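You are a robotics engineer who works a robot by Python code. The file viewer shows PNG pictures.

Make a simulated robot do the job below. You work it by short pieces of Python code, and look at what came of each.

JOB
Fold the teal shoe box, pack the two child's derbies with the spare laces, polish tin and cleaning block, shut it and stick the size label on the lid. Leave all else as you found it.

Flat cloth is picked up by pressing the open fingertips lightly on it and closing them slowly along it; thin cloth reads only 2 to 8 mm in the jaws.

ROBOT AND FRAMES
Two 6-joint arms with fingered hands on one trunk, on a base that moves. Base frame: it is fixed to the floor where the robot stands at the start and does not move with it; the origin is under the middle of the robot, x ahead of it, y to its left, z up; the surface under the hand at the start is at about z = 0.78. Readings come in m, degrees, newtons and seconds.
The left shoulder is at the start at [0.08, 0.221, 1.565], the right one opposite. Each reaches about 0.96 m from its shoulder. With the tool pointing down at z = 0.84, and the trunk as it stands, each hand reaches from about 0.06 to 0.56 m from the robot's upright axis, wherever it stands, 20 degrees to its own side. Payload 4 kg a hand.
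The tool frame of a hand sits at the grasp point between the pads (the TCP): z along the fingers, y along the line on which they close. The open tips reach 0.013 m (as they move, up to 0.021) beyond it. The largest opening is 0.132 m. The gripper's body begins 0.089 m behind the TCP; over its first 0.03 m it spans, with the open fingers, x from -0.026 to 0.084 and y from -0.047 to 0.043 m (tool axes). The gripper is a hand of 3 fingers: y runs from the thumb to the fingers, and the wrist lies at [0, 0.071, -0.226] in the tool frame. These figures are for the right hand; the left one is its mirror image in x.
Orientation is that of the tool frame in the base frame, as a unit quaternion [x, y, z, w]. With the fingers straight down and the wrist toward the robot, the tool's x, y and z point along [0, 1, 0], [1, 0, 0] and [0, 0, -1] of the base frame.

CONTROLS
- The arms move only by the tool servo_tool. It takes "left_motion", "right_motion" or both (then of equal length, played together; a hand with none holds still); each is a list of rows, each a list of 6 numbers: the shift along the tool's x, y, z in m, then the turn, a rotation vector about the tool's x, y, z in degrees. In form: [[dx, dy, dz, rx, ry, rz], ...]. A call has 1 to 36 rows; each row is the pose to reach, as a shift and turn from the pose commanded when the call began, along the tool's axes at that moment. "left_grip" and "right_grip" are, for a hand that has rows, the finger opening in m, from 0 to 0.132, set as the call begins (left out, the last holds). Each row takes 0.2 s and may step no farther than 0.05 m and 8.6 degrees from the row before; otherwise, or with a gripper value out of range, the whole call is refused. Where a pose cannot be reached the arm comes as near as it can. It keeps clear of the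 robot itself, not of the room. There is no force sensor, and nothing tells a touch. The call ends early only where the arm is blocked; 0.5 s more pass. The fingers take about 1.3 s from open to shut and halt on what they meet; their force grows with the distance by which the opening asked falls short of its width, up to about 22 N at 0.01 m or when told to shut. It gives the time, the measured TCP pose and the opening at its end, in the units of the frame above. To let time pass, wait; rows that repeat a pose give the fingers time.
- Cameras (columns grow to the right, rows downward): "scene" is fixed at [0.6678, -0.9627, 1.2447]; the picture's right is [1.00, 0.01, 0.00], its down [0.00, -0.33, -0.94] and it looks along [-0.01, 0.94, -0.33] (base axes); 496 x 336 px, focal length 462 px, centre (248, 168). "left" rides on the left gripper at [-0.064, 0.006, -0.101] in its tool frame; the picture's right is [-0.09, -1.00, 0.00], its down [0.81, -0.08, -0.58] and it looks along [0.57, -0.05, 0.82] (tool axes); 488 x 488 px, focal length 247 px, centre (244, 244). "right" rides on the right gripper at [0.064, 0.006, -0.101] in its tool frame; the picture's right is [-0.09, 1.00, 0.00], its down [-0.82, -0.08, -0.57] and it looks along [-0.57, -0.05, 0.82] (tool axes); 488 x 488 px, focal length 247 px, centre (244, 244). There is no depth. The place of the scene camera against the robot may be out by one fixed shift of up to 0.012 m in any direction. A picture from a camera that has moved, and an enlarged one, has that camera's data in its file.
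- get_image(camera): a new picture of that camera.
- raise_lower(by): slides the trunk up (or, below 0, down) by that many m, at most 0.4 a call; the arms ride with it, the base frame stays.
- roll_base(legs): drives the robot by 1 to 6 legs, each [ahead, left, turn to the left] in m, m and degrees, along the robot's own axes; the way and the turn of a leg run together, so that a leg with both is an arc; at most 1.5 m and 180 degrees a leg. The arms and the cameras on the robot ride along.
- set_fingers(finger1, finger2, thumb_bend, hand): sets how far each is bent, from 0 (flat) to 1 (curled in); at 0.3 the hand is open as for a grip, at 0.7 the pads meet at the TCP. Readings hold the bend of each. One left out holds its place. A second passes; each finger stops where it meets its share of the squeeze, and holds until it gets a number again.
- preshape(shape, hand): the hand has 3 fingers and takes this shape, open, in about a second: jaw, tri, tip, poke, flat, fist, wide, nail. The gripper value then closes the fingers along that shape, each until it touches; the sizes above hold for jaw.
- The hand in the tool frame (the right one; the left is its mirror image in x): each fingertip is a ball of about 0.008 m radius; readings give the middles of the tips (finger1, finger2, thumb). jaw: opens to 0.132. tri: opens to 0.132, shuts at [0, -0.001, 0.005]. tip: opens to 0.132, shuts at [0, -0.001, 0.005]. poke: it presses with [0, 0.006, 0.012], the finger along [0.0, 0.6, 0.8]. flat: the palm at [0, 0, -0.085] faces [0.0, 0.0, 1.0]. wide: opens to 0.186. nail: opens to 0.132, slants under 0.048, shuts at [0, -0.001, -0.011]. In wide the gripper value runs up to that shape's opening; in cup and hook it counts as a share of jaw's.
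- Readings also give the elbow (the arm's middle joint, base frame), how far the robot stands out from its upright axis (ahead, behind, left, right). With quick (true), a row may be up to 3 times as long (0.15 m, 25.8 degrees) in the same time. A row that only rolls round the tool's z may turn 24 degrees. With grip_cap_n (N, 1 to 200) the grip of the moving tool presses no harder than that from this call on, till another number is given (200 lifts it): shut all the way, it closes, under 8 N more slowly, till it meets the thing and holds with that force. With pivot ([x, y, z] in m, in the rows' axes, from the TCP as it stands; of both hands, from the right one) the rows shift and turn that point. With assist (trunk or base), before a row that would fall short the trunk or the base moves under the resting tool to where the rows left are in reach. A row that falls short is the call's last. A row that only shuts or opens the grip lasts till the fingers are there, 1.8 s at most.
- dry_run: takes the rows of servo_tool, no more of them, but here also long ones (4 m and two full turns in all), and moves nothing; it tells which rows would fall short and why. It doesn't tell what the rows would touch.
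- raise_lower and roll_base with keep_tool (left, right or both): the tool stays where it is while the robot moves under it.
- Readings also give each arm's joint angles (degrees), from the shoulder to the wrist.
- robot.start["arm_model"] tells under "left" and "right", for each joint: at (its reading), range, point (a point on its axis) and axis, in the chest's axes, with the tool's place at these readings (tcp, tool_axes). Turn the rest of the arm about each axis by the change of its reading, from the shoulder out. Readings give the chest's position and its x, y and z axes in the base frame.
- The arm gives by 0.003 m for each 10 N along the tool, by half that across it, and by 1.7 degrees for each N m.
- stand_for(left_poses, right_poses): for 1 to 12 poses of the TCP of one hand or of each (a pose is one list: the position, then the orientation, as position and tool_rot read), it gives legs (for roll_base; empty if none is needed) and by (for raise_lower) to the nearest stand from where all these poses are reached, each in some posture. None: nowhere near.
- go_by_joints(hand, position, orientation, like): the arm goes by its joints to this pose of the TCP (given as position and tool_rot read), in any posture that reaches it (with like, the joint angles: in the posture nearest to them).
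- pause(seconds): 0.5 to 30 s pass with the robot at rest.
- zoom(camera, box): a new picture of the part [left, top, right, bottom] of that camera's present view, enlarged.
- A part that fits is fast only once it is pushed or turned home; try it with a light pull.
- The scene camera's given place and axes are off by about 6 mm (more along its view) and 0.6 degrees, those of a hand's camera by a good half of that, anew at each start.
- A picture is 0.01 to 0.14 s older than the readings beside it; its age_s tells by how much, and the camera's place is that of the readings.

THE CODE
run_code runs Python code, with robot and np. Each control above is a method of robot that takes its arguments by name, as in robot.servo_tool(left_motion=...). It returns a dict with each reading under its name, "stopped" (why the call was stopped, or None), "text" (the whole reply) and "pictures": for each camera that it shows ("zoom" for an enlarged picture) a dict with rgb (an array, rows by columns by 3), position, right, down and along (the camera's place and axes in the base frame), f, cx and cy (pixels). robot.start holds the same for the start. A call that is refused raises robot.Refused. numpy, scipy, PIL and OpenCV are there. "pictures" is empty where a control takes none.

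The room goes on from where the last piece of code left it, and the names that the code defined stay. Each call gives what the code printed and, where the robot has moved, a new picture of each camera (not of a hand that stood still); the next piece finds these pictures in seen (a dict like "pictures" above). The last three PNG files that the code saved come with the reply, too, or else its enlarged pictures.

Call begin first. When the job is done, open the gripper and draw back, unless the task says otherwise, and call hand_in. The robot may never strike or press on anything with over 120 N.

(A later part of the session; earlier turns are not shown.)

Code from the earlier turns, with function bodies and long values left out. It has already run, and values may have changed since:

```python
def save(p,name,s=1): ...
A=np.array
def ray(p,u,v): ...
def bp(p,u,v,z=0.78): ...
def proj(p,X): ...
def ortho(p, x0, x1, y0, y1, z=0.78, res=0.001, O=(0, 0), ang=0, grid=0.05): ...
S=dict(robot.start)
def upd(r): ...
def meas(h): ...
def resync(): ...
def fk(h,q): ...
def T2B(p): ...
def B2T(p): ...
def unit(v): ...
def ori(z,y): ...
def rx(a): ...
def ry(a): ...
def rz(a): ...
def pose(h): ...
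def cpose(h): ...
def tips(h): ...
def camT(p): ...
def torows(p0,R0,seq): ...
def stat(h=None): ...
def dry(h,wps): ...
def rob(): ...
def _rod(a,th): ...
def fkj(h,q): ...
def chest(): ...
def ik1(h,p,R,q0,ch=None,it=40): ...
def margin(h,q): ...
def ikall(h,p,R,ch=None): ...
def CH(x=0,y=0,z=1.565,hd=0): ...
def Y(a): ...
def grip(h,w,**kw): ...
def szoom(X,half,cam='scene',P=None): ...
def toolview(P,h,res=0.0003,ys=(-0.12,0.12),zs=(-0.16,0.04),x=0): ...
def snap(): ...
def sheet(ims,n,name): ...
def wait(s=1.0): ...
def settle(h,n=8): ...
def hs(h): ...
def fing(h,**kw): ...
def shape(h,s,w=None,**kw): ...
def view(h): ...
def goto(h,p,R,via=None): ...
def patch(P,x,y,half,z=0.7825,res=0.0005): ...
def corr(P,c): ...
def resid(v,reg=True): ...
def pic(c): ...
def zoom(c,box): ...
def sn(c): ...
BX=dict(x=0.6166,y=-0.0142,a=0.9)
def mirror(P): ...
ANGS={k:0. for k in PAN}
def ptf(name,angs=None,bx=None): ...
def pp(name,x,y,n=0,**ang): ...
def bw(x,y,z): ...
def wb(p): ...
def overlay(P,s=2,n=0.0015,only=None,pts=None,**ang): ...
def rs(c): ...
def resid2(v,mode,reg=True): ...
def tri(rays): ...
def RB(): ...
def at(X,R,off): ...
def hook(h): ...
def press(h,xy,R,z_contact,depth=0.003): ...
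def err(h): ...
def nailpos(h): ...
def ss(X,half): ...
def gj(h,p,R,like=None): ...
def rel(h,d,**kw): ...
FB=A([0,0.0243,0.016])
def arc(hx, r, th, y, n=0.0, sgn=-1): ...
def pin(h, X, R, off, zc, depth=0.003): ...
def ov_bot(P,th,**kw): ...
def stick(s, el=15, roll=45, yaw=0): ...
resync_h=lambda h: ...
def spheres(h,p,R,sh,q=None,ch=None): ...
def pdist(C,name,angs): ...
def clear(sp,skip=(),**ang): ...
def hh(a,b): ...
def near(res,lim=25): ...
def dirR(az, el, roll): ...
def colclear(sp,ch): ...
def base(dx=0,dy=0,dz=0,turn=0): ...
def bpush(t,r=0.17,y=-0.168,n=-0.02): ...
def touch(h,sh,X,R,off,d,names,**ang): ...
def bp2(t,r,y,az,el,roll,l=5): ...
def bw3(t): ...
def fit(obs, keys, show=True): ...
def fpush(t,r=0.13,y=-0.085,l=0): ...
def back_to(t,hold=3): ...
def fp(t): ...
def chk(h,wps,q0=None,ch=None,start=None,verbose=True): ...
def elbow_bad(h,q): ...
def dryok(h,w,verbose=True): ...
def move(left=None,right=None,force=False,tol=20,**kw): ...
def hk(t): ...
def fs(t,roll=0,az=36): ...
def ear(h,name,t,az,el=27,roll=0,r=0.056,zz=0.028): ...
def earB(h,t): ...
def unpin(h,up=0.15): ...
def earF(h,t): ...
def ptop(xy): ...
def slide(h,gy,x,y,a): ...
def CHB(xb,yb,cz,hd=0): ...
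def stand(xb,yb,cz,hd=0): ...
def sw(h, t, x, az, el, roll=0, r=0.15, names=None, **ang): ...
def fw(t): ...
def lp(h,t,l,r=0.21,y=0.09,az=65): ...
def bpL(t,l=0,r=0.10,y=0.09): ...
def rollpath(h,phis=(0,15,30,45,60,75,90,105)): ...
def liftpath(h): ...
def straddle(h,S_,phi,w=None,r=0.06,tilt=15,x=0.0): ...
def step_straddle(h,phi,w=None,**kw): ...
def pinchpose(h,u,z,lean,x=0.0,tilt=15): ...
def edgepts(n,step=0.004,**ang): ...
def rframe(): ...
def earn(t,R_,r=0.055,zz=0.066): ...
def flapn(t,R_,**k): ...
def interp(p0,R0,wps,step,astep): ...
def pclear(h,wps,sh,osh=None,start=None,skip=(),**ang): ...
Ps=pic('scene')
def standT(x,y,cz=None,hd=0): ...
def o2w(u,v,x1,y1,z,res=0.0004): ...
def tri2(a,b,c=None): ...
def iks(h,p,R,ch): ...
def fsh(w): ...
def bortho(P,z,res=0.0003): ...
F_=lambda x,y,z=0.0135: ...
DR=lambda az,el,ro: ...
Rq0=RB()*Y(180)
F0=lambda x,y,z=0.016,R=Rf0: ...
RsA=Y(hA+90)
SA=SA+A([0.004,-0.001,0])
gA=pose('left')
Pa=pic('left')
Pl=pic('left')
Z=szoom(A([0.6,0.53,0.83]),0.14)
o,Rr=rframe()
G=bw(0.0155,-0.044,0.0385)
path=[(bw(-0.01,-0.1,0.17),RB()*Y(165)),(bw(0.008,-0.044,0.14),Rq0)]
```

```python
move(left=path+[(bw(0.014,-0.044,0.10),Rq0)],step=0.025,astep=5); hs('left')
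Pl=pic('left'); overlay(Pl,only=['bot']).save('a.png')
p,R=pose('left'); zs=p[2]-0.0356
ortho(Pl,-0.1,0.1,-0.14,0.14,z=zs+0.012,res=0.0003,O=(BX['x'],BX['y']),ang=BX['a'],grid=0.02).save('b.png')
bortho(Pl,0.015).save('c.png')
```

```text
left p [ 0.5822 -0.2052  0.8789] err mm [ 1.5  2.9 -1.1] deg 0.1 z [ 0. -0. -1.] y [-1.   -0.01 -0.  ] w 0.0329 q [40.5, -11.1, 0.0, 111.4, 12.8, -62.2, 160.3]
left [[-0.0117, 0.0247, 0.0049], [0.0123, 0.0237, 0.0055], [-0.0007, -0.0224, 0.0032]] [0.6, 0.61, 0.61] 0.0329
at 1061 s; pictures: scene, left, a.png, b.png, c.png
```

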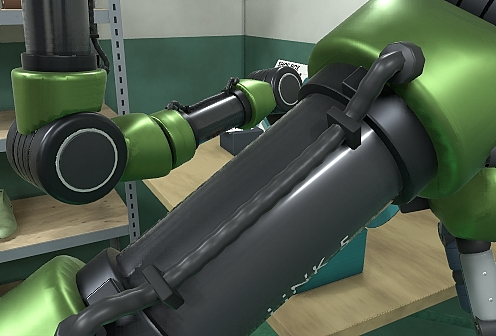

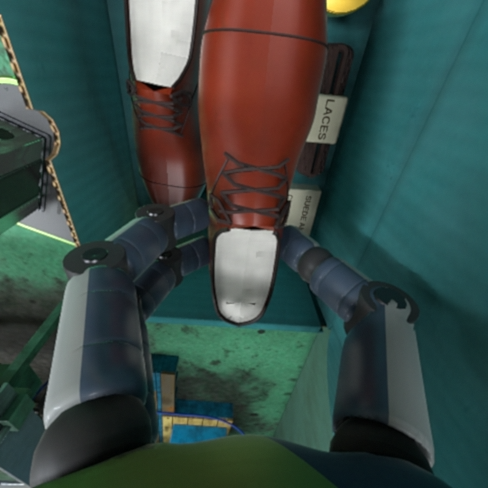

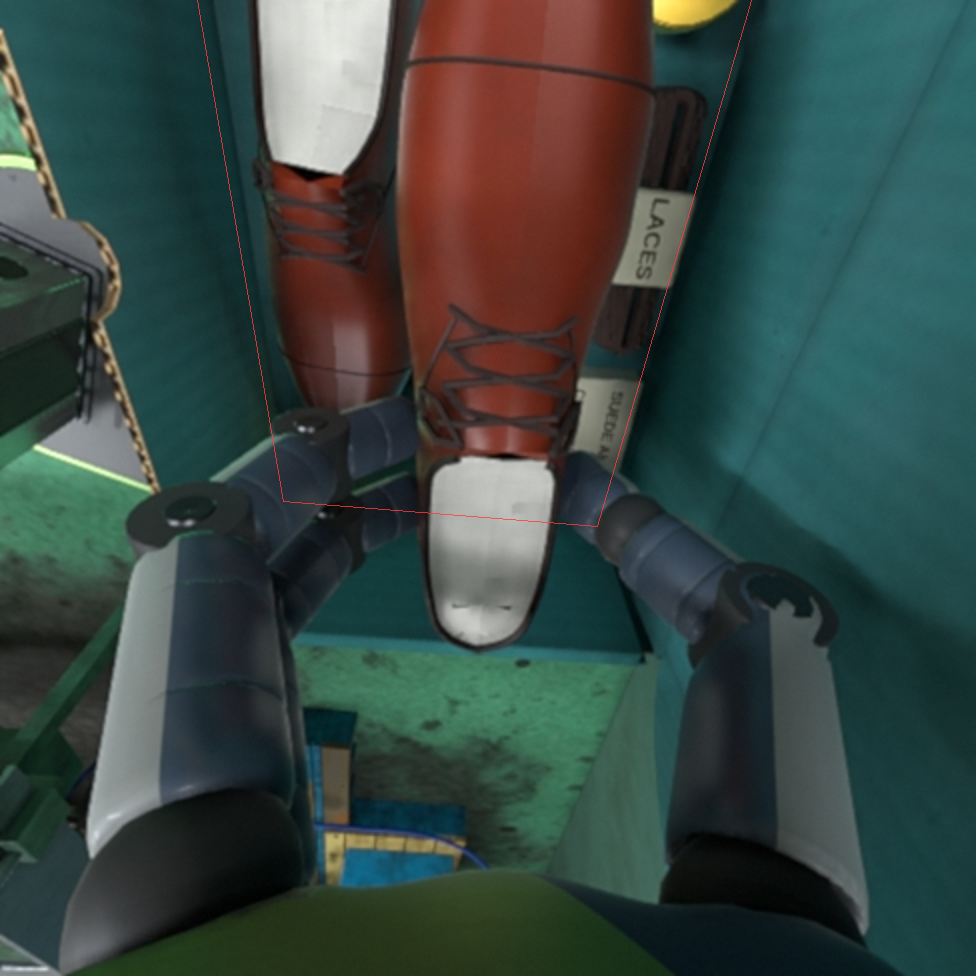

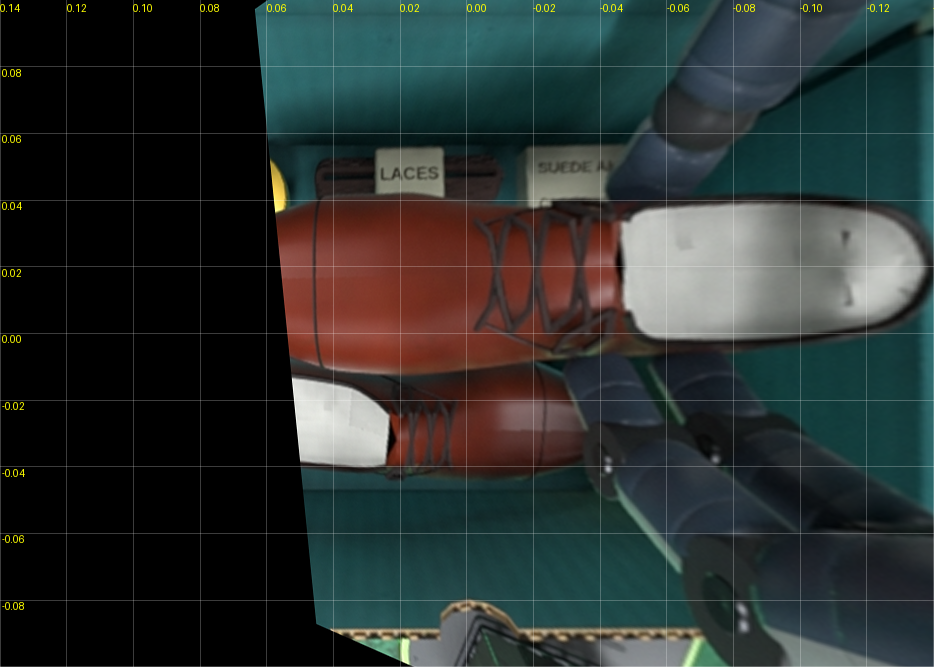

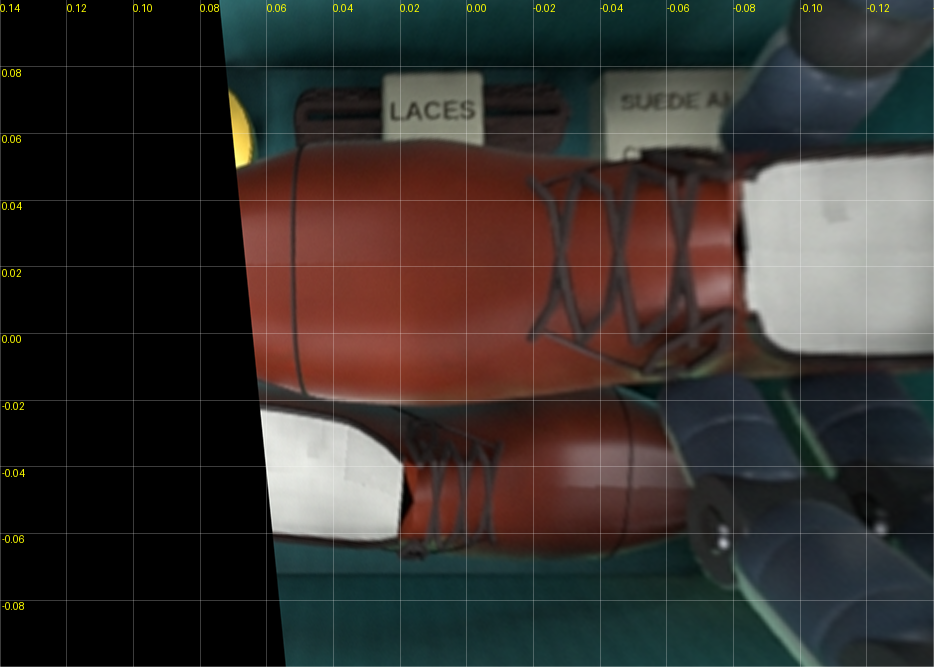

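```python
G=bw(0.0165,-0.045,0.0387)
move(left=[(bw(0.0165,-0.045,0.07),Rq0),(G,Rq0)],step=0.008,quiet=True); print(err('left'),wb(pose('left')[0]))
Pa=pic('left')
grip('left',0.046,grip_cap_n=200); wait(0.5)
move(left=[(bw(0.015,-0.045,0.085),Rq0),(bw(-0.012,-0.06,0.2),RB()*Y(172))],step=0.012,quiet=True)
grip('left',0.11); wait(0.5)
Pl=pic('left'); bortho(Pl,0.015).save('a.png'); save(Pa,'b.png',2); print(wb(Pl['position']))
```

```text
[-2.6009  0.2894 -0.1   ] [ 0.0139 -0.0447  0.0386]
[-0.0084  0.0131  0.3064]
at 1070 s; pictures: scene, left, a.png, b.png
```

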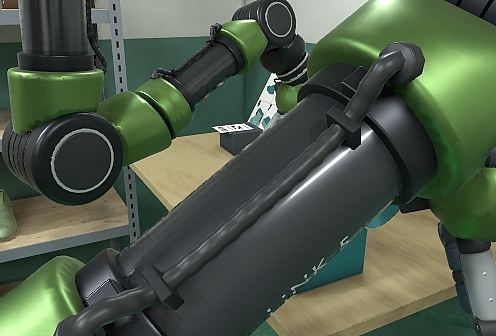

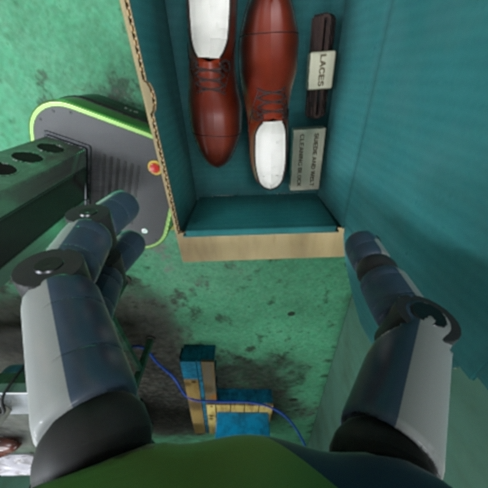

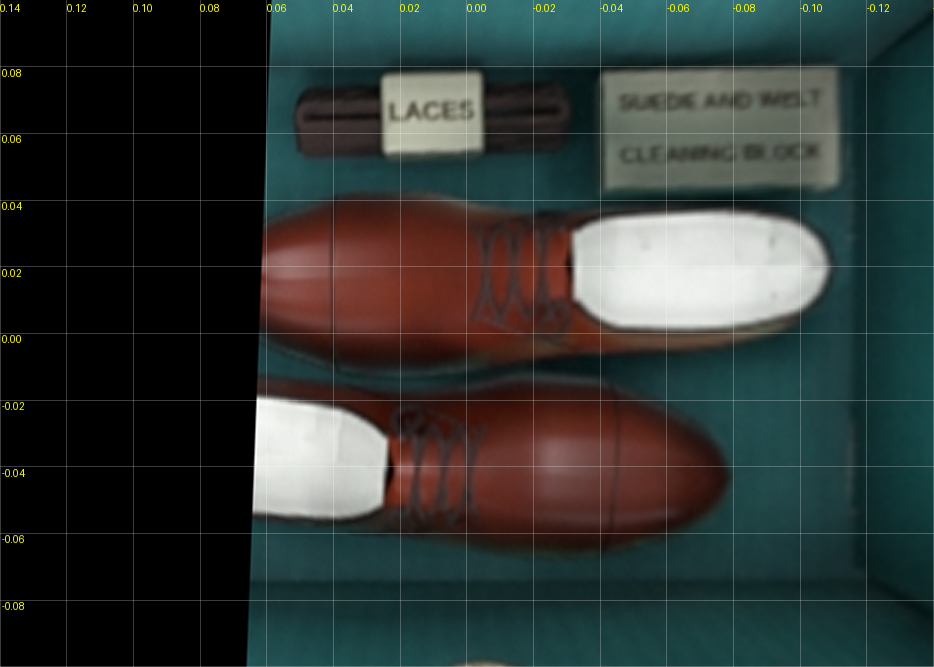

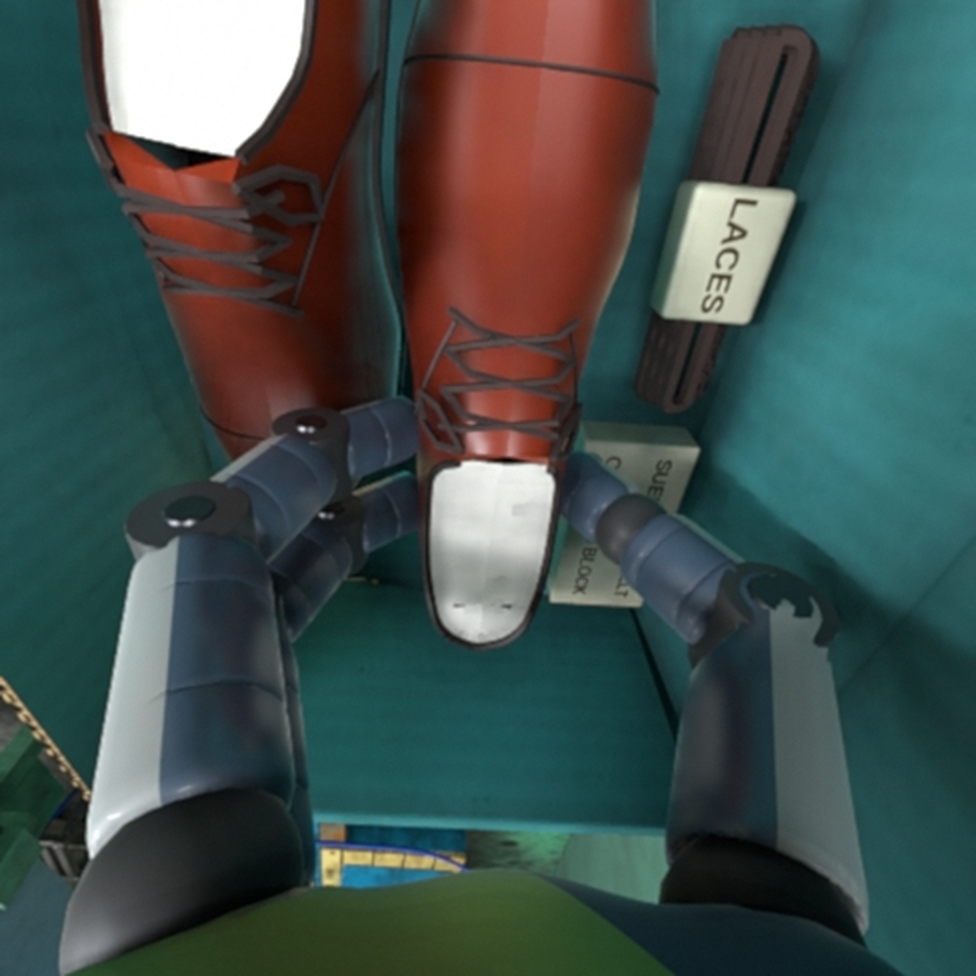

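```python
grip('left',0.04)
standT(0.10,-0.28,1.46,0)
move(left=[(A([0.50,0.05,1.0]),ry(-15)*Y(150)),(A([0.50,-0.08,1.0]),ry(-35)*Y(100))],lg=0.13,quiet=True)
move(right=(A([0.50,-0.48,0.97]),ry(-30)*Y(-90)),quiet=True); wait(0.5)
Pl=pic('left');Pr=pic('right');Ps=pic('scene')
overlay(Pl).save('a.png'); overlay(Ps).save('b.png'); bortho(Pl,0.015).save('c.png')
stat()
```

```text
None
robot T [ 0.1008 -0.2817] 0.6000000000000014 chest z 1.4579
left FAIL wp 1 at [0.5    0.0211 1.    ] q [ 30. -21.   0. 134.  46. -82. 110.] jump 5 elbow
Traceback (most recent call last):
  File "code189", line 3, in <module>
    move(left=[(A([0.50,0.05,1.0]),ry(-15)*Y(150)),(A([0.50,-0.08,1.0]),ry(-35)*Y(100))],lg=0.13,quiet=True)
    ~~~~^^^^^^^^^^^^^^^^^^^^^^^^^^^^^^^^^^^^^^^^^^^^^^^^^^^^^^^^^^^^^^^^^^^^^^^^^^^^^^^^^^^^^^^^^^^^^^^^^^^^
  File "code71", line 17, in move
    chk(h,w); raise RuntimeError('path not reachable')
              ^^^^^^^^^^^^^^^^^^^^^^^^^^^^^^^^^^^^^^^^
RuntimeError: path not reachable
at 1075 s; pictures: scene, right, left
```

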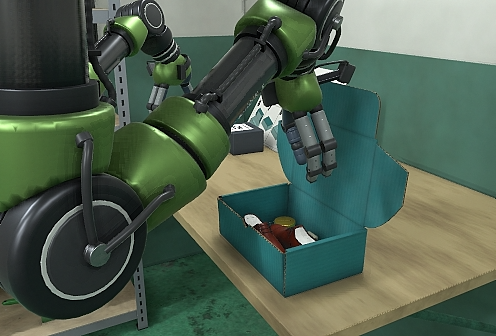

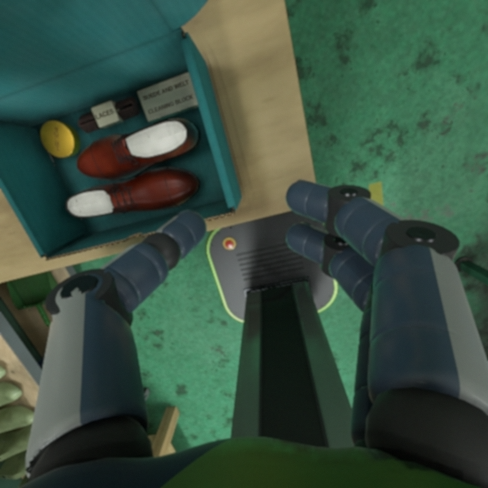

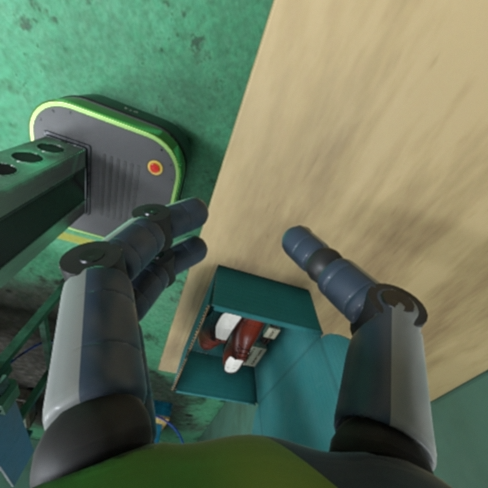

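```python
Pl=pic('left');Pr=pic('right');Ps=pic('scene')
overlay(Pr).save('a.png'); overlay(Ps).save('b.png'); bortho(Pr,0.015).save('c.png')
stat(); print(wb(Pr['position']),BX,ANGS)
```

```text
left p [0.4596 0.1451 0.9801] err mm [0. 0. 0.] deg 0.0 z [ 0. -0. -1.] y [-0.96 -0.27  0.  ] w 0.0393 q [40.2, -11.8, 0.0, 129.4, 16.2, -80.8, 157.6]
right p [ 0.507  -0.3216  1.0198] err mm [0. 0. 0.] deg 0.0 z [ 0.26 -0.   -0.97] y [-0.16 -0.99 -0.04] w 0.0387 q [-22.1, -10.8, 0.0, 133.7, 28.0, -86.9, 124.4]
[-0.0286 -0.1717  0.3541] {'x': np.float64(0.5662273498152001), 'y': np.float64(-0.1642883090614027), 'a': np.float64(0.6768533116442184)} {'bot': 0.0, 'F': np.float64(87.90316577120562), 'B': np.float64(86.61517328642977), 'lid': np.float64(-1.568375688683272), 'tuck': 0.0, 'eFL': 90, 'eBL': 90, 'SL': 90, 'spL': 90, 'IL': 90, 'fL': 0.0, 'slot0L': 0.0, 'slot1L': 0.0, 'eFR': 90, 'eBR': 90, 'SR': 90, 'spR': 90, 'IR': 90, 'fR': np.float64(-0.7707036250080171), 'slot0R': 0.0, 'slot1R': 0.0}
at 1075 s; pictures: a.png, b.png, c.png
```

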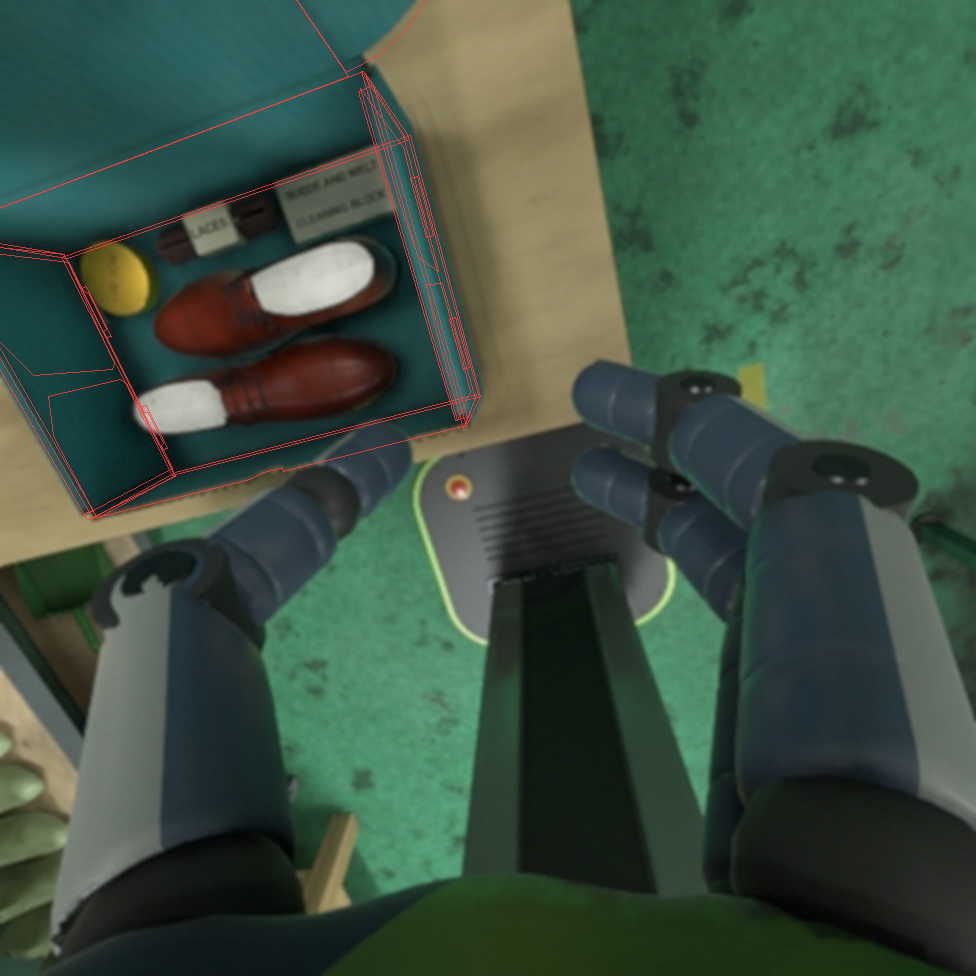

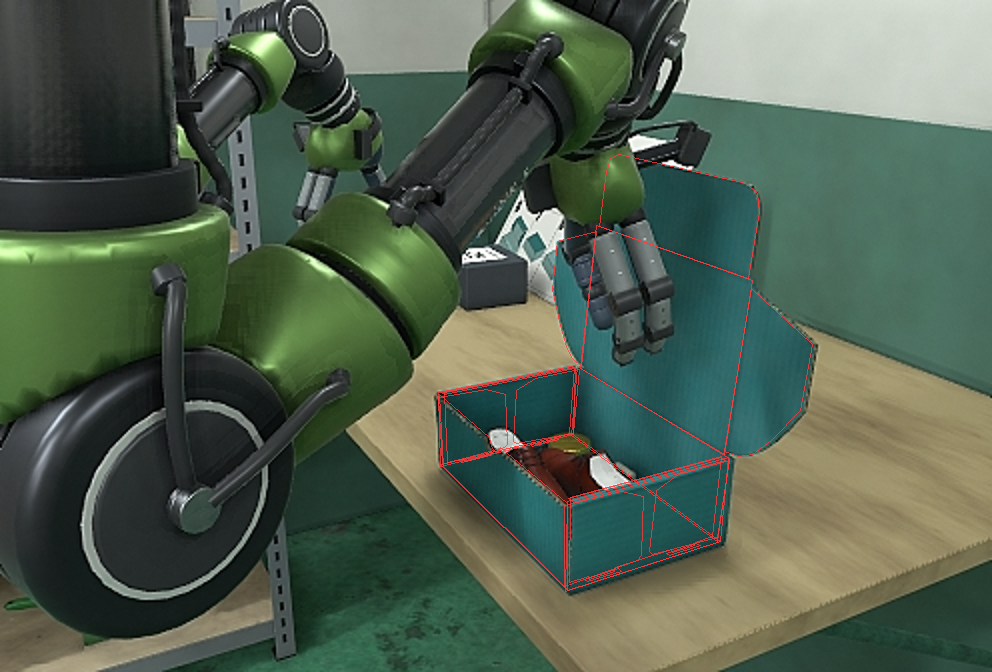

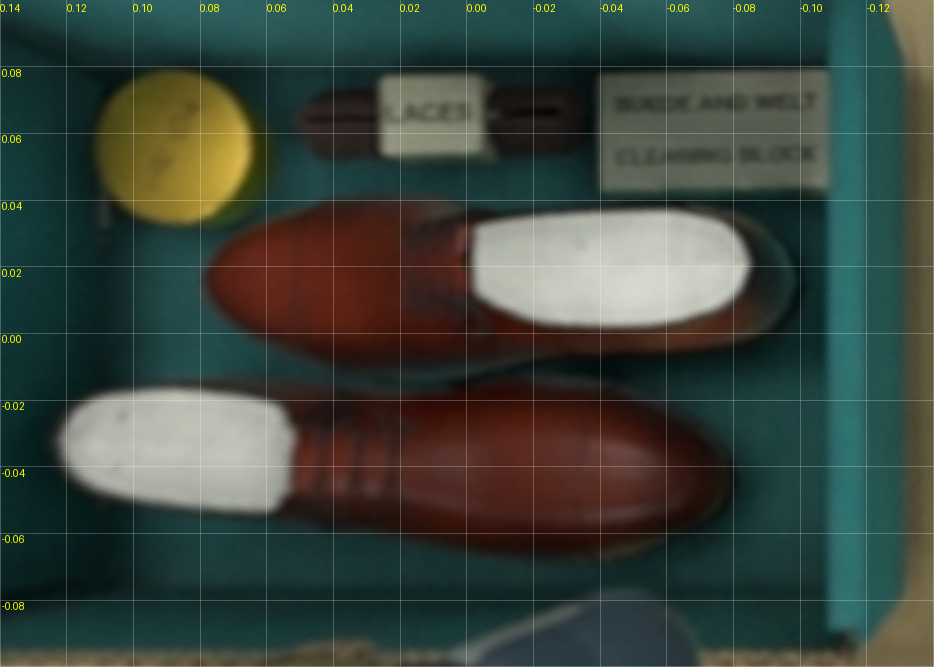

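```python
def fl(h,phi,s_=0.085,r=0.058,az=60,el=12,roll=0,**ang):
    s=1 if h=='left' else -1; n_='fL' if s==1 else 'fR'; ang={n_:phi,**ang}
    R_=dirR(-s*az,el,-s*roll); X=pp(n_,0.165+s_,s*(0.1175+r),0,**ang); n=ptf(n_,{**ANGS,**ang})[0][:,2]
    return touch(h,'flat',X,R_,FB,n,[n_],**ang)
for t in(12,16,20):
    Rp=RB()*ry(-t)*Y(152); w=at(bw(0.063,0.011,0.025),Rp,FB)
    print(t,near(clear(spheres('left',*w,'flat'),fR=103),30),chk('left',[at(bw(0.0,0.08,0.16),Rp,FB),at(bw(0.04,0.011,0.12),Rp,FB),w],verbose=True)[0])
spL_=spheres('left',*w,'flat')
FP=[fl('right',f,az=np.interp(f,[0,60,100],[66,60,55])) for f in(-12,0,15,30,45,60,75,90,102)]
for f,w in zip((-12,0,15,30,45,60,75,90,102),FP): print(f,wb(w[0]+w[1].apply(FB)).round(3),near(clear(spheres('right',*w,'flat'),fR=f),15),hh(spheres('right',*w,'flat'),spL_))
app=[at(bw(0.0,-0.27,0.22),dirR(0,35,-90),FB),at(bw(0.03,-0.27,0.2),dirR(25,22,-45),FB),at(bw(0.09,-0.26,0.18),dirR(60,12,0),FB),at(bw(0.135,-0.215,0.168),dirR(66,12,0),FB)]
chk('right',app+FP); pclear('right',app+FP[:1],'flat')
```

```text
left ok margin 11 [-12.  -1.   0.  89.  13. -38. 156.]
12 {'finger': (12, 'B'), 'tip': (5, 'B'), 'thumb': (-8, 'lid'), 'palm': (-9, 'lid'), 'cuff': (0, 'lid'), 'cam': (-11, 'lid')} True
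left ok margin 12 [-13.  -3.   0.  90.  13. -34. 155.]
16 {'finger': (14, 'B'), 'tip': (5, 'B'), 'thumb': (0, 'lid'), 'palm': (1, 'lid'), 'cuff': (11, 'lid'), 'cam': (-2, 'lid')} True
left ok margin 12 [-13.  -6.   0.  91.  13. -28. 153.]
20 {'finger': (16, 'B'), 'tip': (6, 'B'), 'thumb': (8, 'lid'), 'palm': (10, 'lid'), 'cuff': (21, 'lid'), 'cam': (7, 'lid')} True
-12 [ 0.145 -0.166  0.165] {'finger': (0, 'fR'), 'tip': (7, 'fR'), 'thumb': (14, 'fR')} (135, 'tip', 'palm')
0 [ 0.126 -0.176  0.167] {'finger': (0, 'fR'), 'tip': (2, 'fR'), 'thumb': (13, 'fR')} (136, 'tip', 'palm')
15 [ 0.104 -0.18   0.169] {'finger': (0, 'fR'), 'tip': (1, 'fR'), 'thumb': (13, 'fR')} (133, 'tip', 'palm')
30 [ 0.083 -0.178  0.17 ] {'finger': (2, 'fR'), 'tip': (0, 'fR'), 'thumb': (12, 'fR')} (127, 'tip', 'palm')
45 [ 0.067 -0.173  0.172] {'finger': (7, 'fR'), 'tip': (-1, 'fR'), 'thumb': (14, 'fR')} (120, 'tip', 'palm')
60 [ 0.053 -0.163  0.173] {'finger': (12, 'fR'), 'tip': (-1, 'fR')} (109, 'tip', 'cuff')
75 [ 0.043 -0.15   0.174] {'tip': (0, 'fR')} (95, 'tip', 'cuff')
90 [ 0.036 -0.132  0.175] {'tip': (-1, 'fR')} (78, 'tip', 'cuff')
102 [ 0.035 -0.118  0.175] {'tip': (-1, 'fR')} (63, 'tip', 'cuff')
right ok margin 12 [ -5. -13.   0. 104.  31. -67. -56.]
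 wp 0 (111, 'fR', 'tip') 
 wp 1 (89, 'fR', 'tip') 
 wp 2 (56, 'fR', 'tip') 
 wp 3 (26, 'fR', 'tip') 
 wp 4 (12, 'fR', 'finger')
at 1075 s; pictures: none, as the robot has not moved
```

```python
shape('right','flat'); shape('left','flat')
move(right=app,quiet=True)
Rp=RB()*ry(-17)*Y(157); X=bw(0.063,0.011,0)
pl_=[at(bw(-0.03,0.2,0.2),RB()*ry(-5)*Y(175),FB),at(bw(-0.01,0.08,0.16),Rp,FB),at(bw(0.045,0.011,0.10),Rp,FB),at(bw(0.06,0.011,0.05),Rp,FB)]
pclear('left',pl_,'flat','flat')
move(left=pl_,step=0.03,quiet=True)
pin('left',X,Rp,FB,0.805,0.004)
sheet([overlay(pic('left'),only=['bot','lid','fR']),overlay(pic('right'),only=['bot','lid','fR'])],2,'a.png')
```

```text
right [[0.0123, 0.023, 0.0157], [-0.0121, 0.0222, 0.0161], [-0.0002, 0.0223, 0.0016]] [0.56, 0.56, 0.0] 0.0
left [[-0.0123, 0.0254, 0.017], [0.012, 0.0238, 0.0159], [-0.0002, 0.023, 0.0024]] [0.55, 0.55, 0.0] 0.0
 wp 0 (108, 'fL', 'thumb') (413, 'tip', 'tip')
 wp 1 (71, 'IL', 'tip') (294, 'thumb', 'tip')
 wp 2 (24, 'lid', 'thumb') (194, 'palm', 'tip')
 wp 3 (5, 'lid', 'thumb') (179, 'palm', 'tip')
left pin err [-1.1  1.   5.8] [0.8068 0.8061 0.8201]
at 1091 s; pictures: scene, right, left, a.png
```

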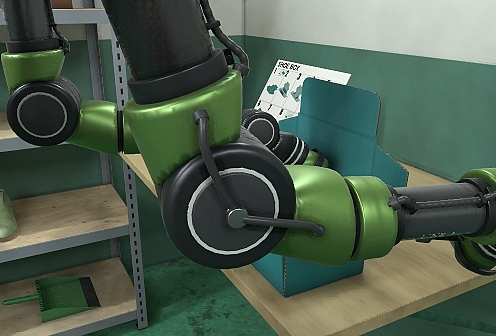

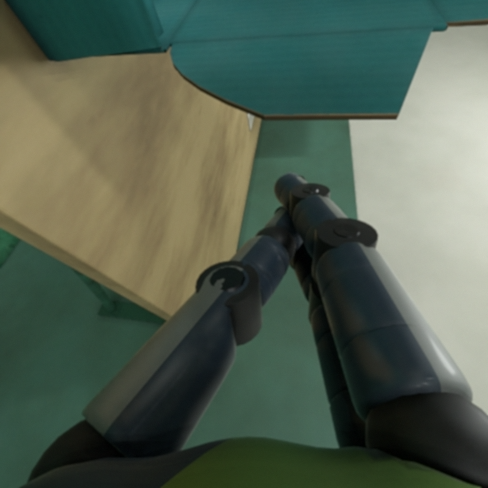

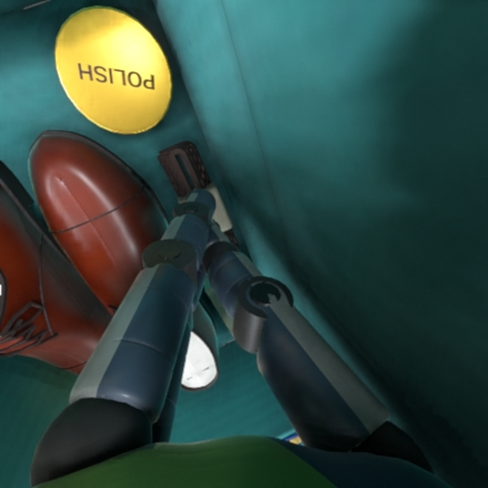

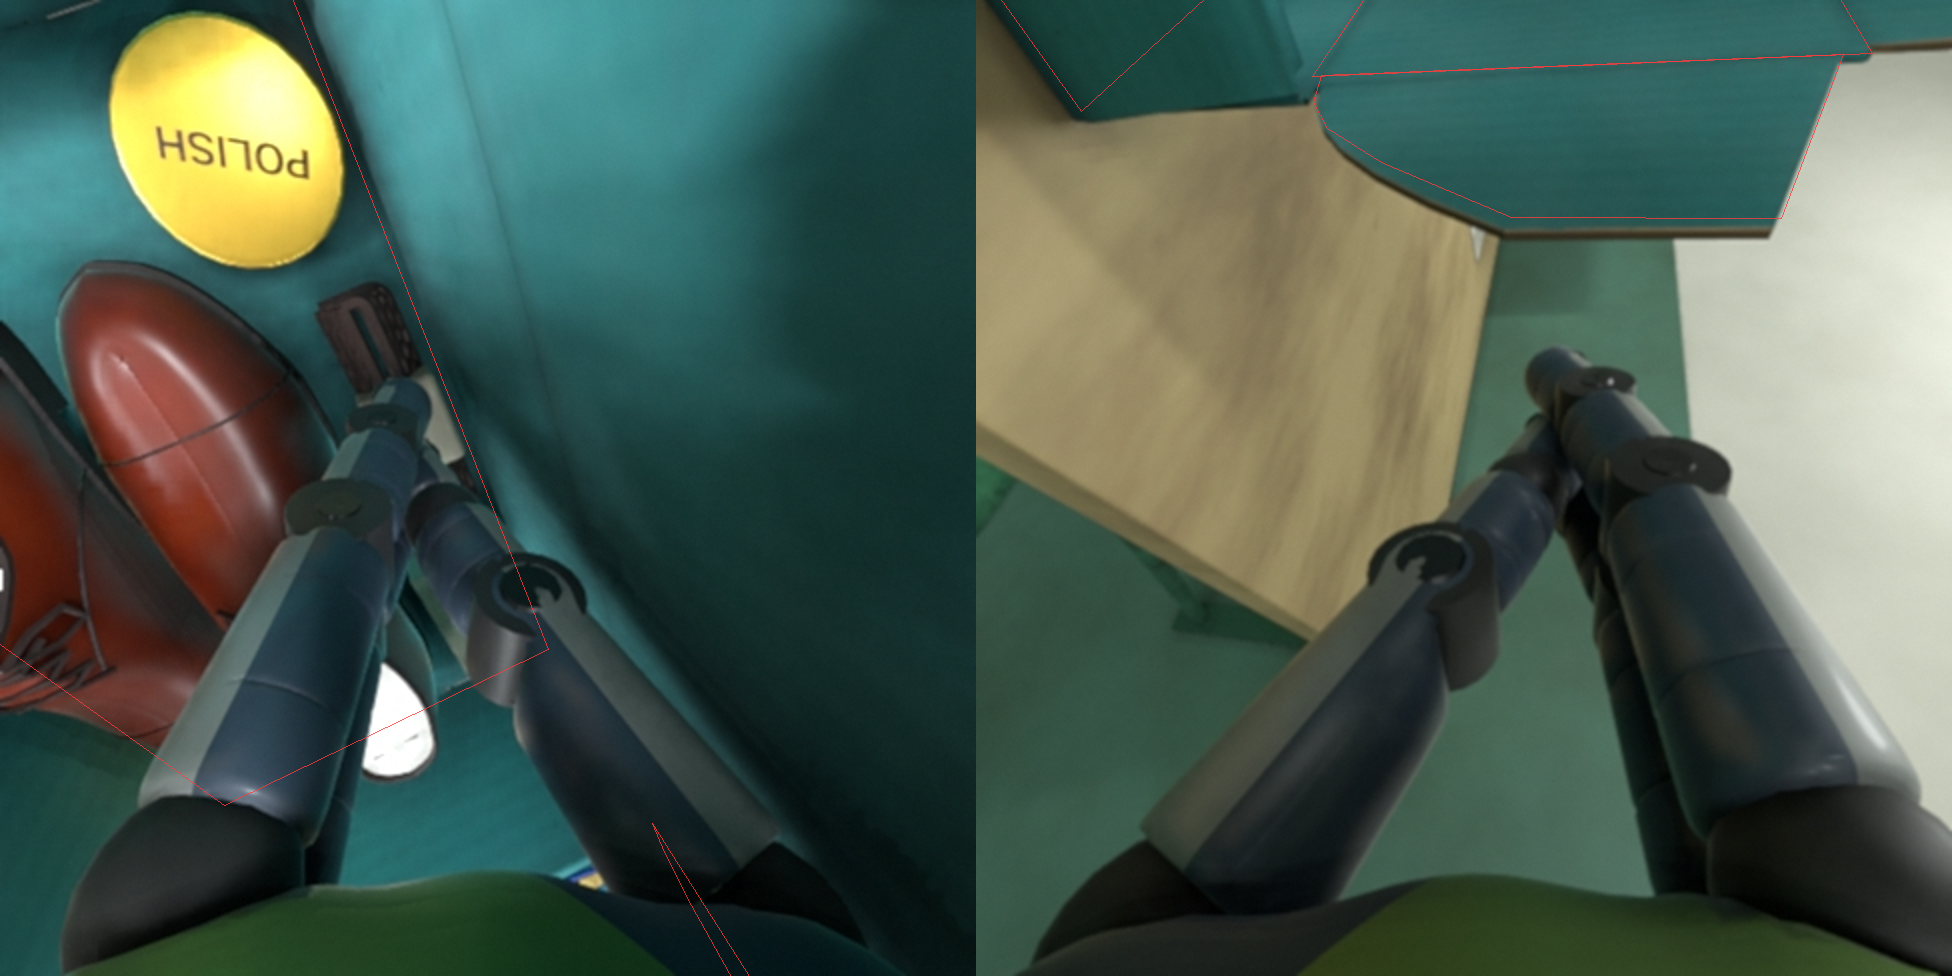

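```python
move(right=FP[:6],step=0.008,astep=4,quiet=True); print(err('right'),err('left'))
Pr=pic('right'); Ps=pic('scene')
sheet([overlay(Pr,only=['bot','lid','fR','SR'],fR=60),overlay(Ps,fR=60)],2,'a.png')
```

```text
[ 1.366  -3.2197 -0.3112] [-0.4662 -0.5606  3.1593]
at 1096 s; pictures: scene, right, a.png
```

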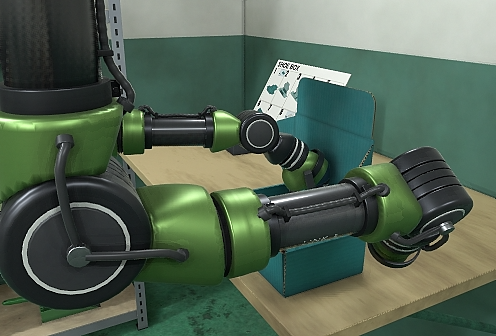

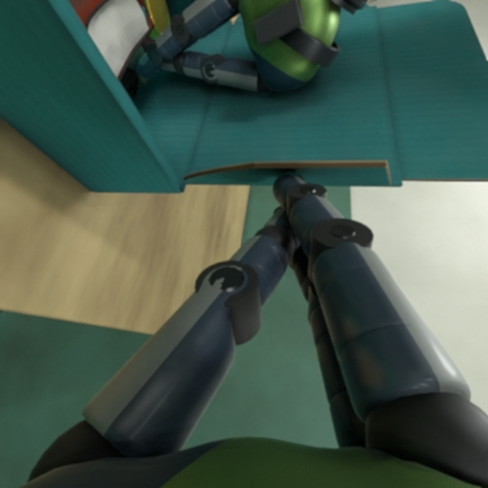

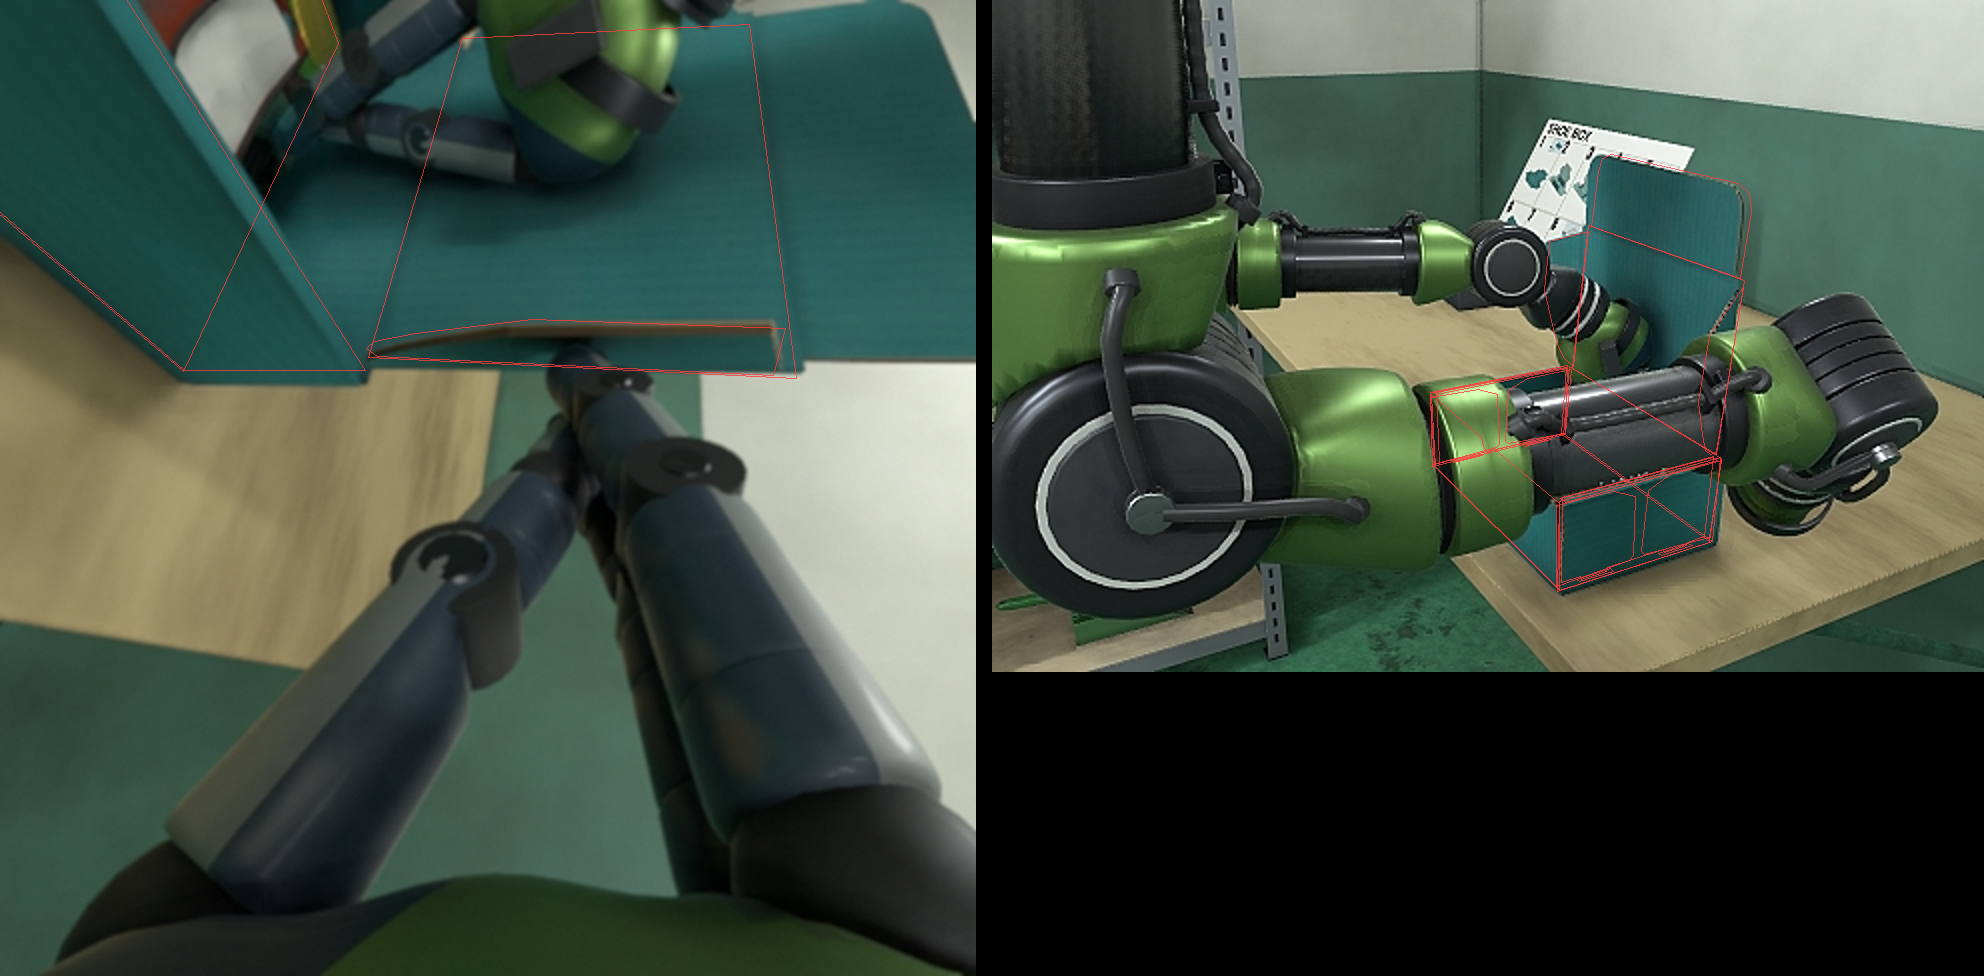

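```python
move(right=FP[6:8]+[fl('right',100,az=55)],step=0.006,astep=4,quiet=True); print(err('right'),err('left'))
Pa=pic('right')
move(right=[FP[6],at(bw(0.02,-0.2,0.175),dirR(55,12,0),FB)],step=0.015,quiet=True); wait(1)
Pr=pic('right')
sheet([overlay(Pa,only=['bot','lid','fR','SR'],fR=100),overlay(Pr,only=['bot','lid','fR','SR'],fR=73)],2,'a.png')
```

```text
[-1.8536  0.6821  1.2638] [-0.5968 -0.3791  2.7593]
at 1102 s; pictures: scene, right, a.png
```

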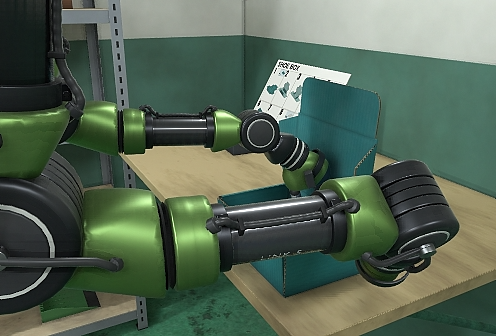

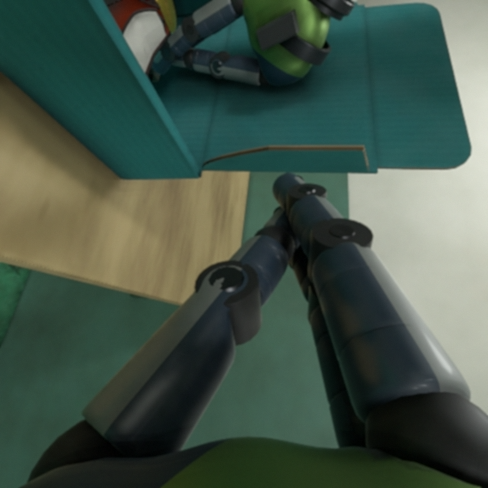

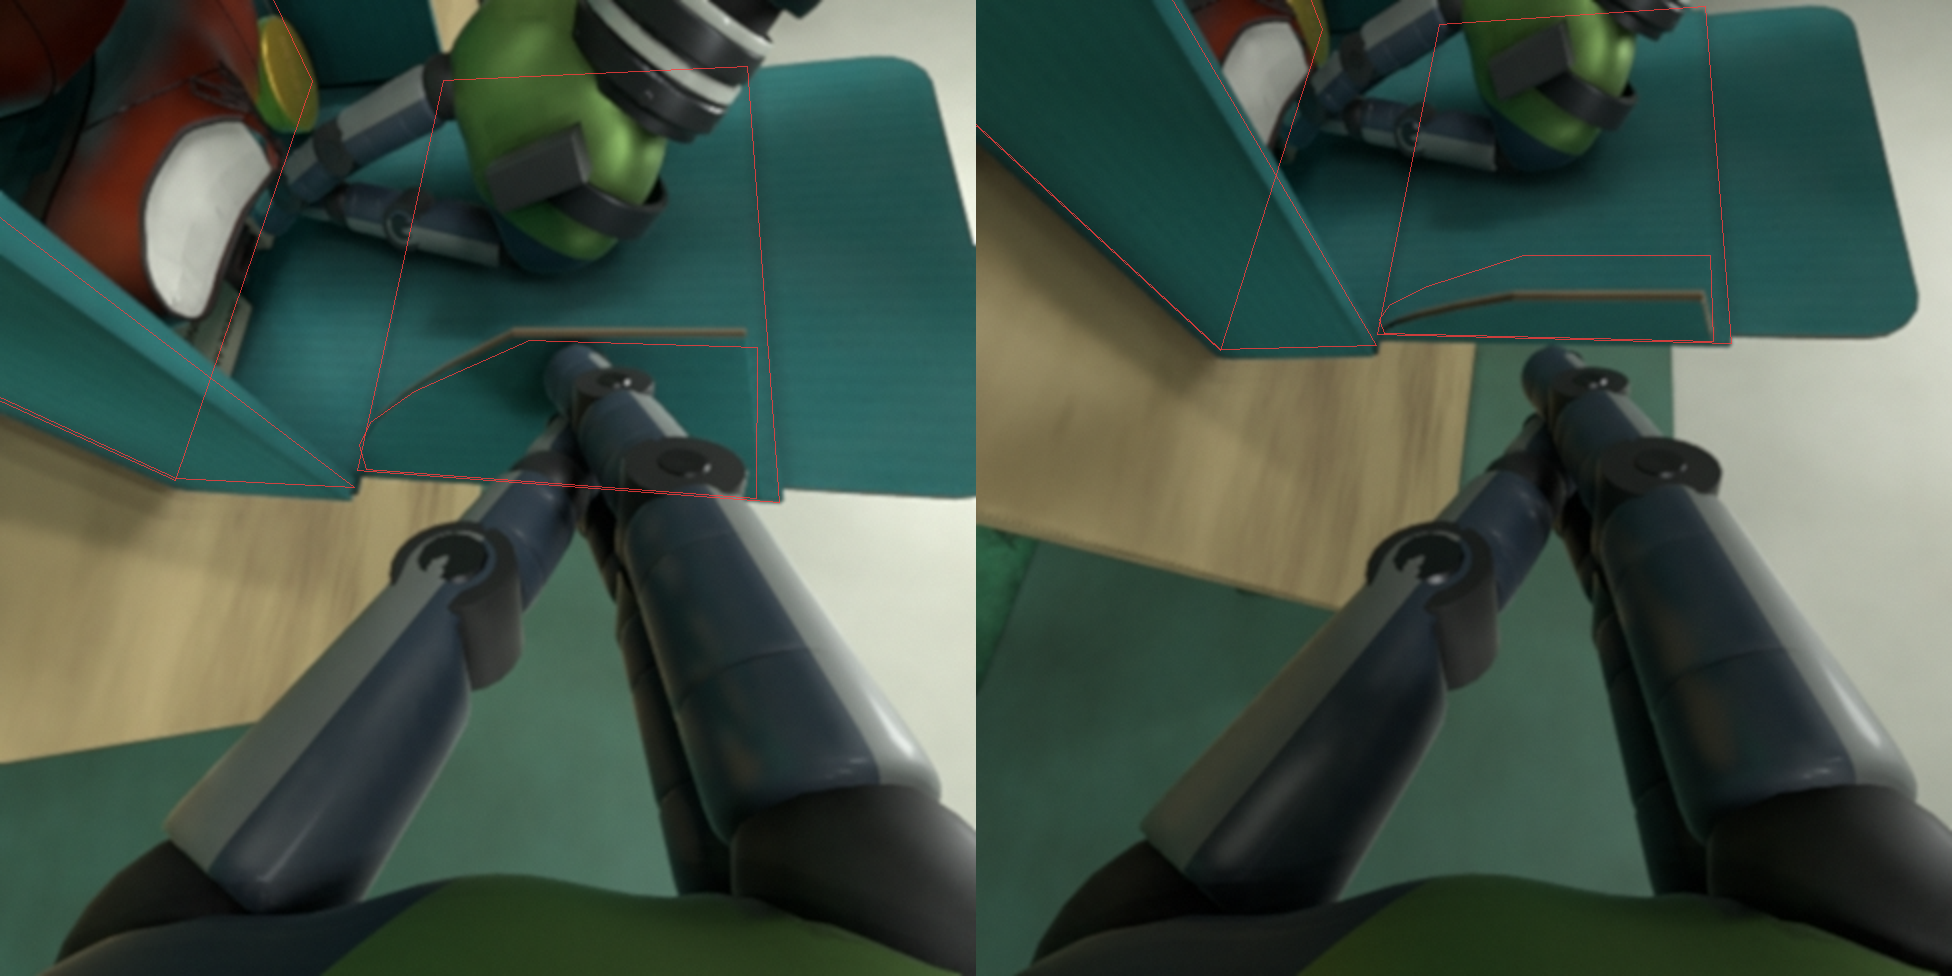

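```python
a0=dict(ANGS)
fit([(Pa,2,(513,330),'fR',(0.236,-0.191)),(Pa,2,(745,332),'fR',(0.292,-0.191)),(Pa,2,(781,499),'lid',(0.325,-0.1175))],['fR','lid'])
fit([(Pr,2,(1514-976,295),'fR',(0.236,-0.191)),(Pr,2,(1703-976,295),'fR',(0.292,-0.191)),(Pr,2,(1730-976,343),'lid',(0.325,-0.1175))],['fR','lid'])
```

```text
{'fR': 101.8, 'lid': 0.9} res mm [ 0.9  0.1  1.7 -0.2  1.5 -0.5]
{'fR': 63.9, 'lid': -0.7} res mm [ 1.2  0.   0.9  0.2  1.1 -0.6]
at 1102 s; pictures: none, as the robot has not moved
```

```python
move(right=[at(bw(-0.02,-0.22,0.19),dirR(30,20,-45),FB),at(bw(-0.05,-0.2,0.19),dirR(0,40,-90),FB),at(bw(-0.06,-0.2,0.17),RB()*ry(-25)*Y(-130),FB)],quiet=True)
p,R=cpose('left')
move(left=(p+A([0,0,0.012]),R),step=0.004,track=True,quiet=True)
move(left=[pl_[3],pl_[2],at(bw(-0.03,0.08,0.16),Rp,FB)],step=0.02,quiet=True)
standT(0.10,-0.047,1.46,0)
appL=[at(bw(0.0,0.29,0.19),dirR(0,40,90),FB),at(bw(0.03,0.27,0.2),dirR(-25,22,45),FB),at(bw(0.09,0.26,0.18),dirR(-60,12,0),FB),at(bw(0.135,0.215,0.168),dirR(-66,12,0),FB)]
FL=[fl('left',f,az=np.interp(f,[0,60,100],[66,60,55])) for f in(-12,0,15,30,45,60,75,90,99)]
chk('left',appL+FL); pclear('left',appL+FL[:1],'flat','flat')
RpR=RB()*ry(-17)*Y(-157)
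pr_=[at(bw(-0.02,-0.02,0.16),RpR,FB),at(bw(0.045,0.011,0.10),RpR,FB),at(bw(0.06,0.011,0.05),RpR,FB)]
chk('right',pr_+[at(bw(0.063,0.011,0.022),RpR,FB)]); pclear('right',pr_,'flat','flat')
Pr=pic('right'); bortho(Pr,0.017).save('a.png')
```

```text
None
robot T [ 0.0994 -0.0488] 0.1999999999999993 chest z 1.4556
left ok margin 19 [ -6. -14.   0. 104.  30. -67. -55.]
 wp 0 (122, 'fL', 'tip') (123, 'palm', 'palm')
 wp 1 (87, 'fL', 'tip') (129, 'palm', 'palm')
 wp 2 (55, 'fL', 'tip') (151, 'cam', 'palm')
 wp 3 (27, 'fL', 'tip') (236, 'cam', 'thumb')
 wp 4 (12, 'fL', 'finger') (199, 'cam', 'thumb')
right ok margin 2 [-16.  -4.   0.  90.   4. -31. 167.]
 wp 0 (74, 'F', 'tip') (184, 'palm', 'cuff')
 wp 1 (22, 'lid', 'thumb') (210, 'wrist', 'cuff')
 wp 2 (4, 'lid', 'thumb') (210, 'wrist', 'cuff')
at 1113 s; pictures: scene, right, left, a.png
```

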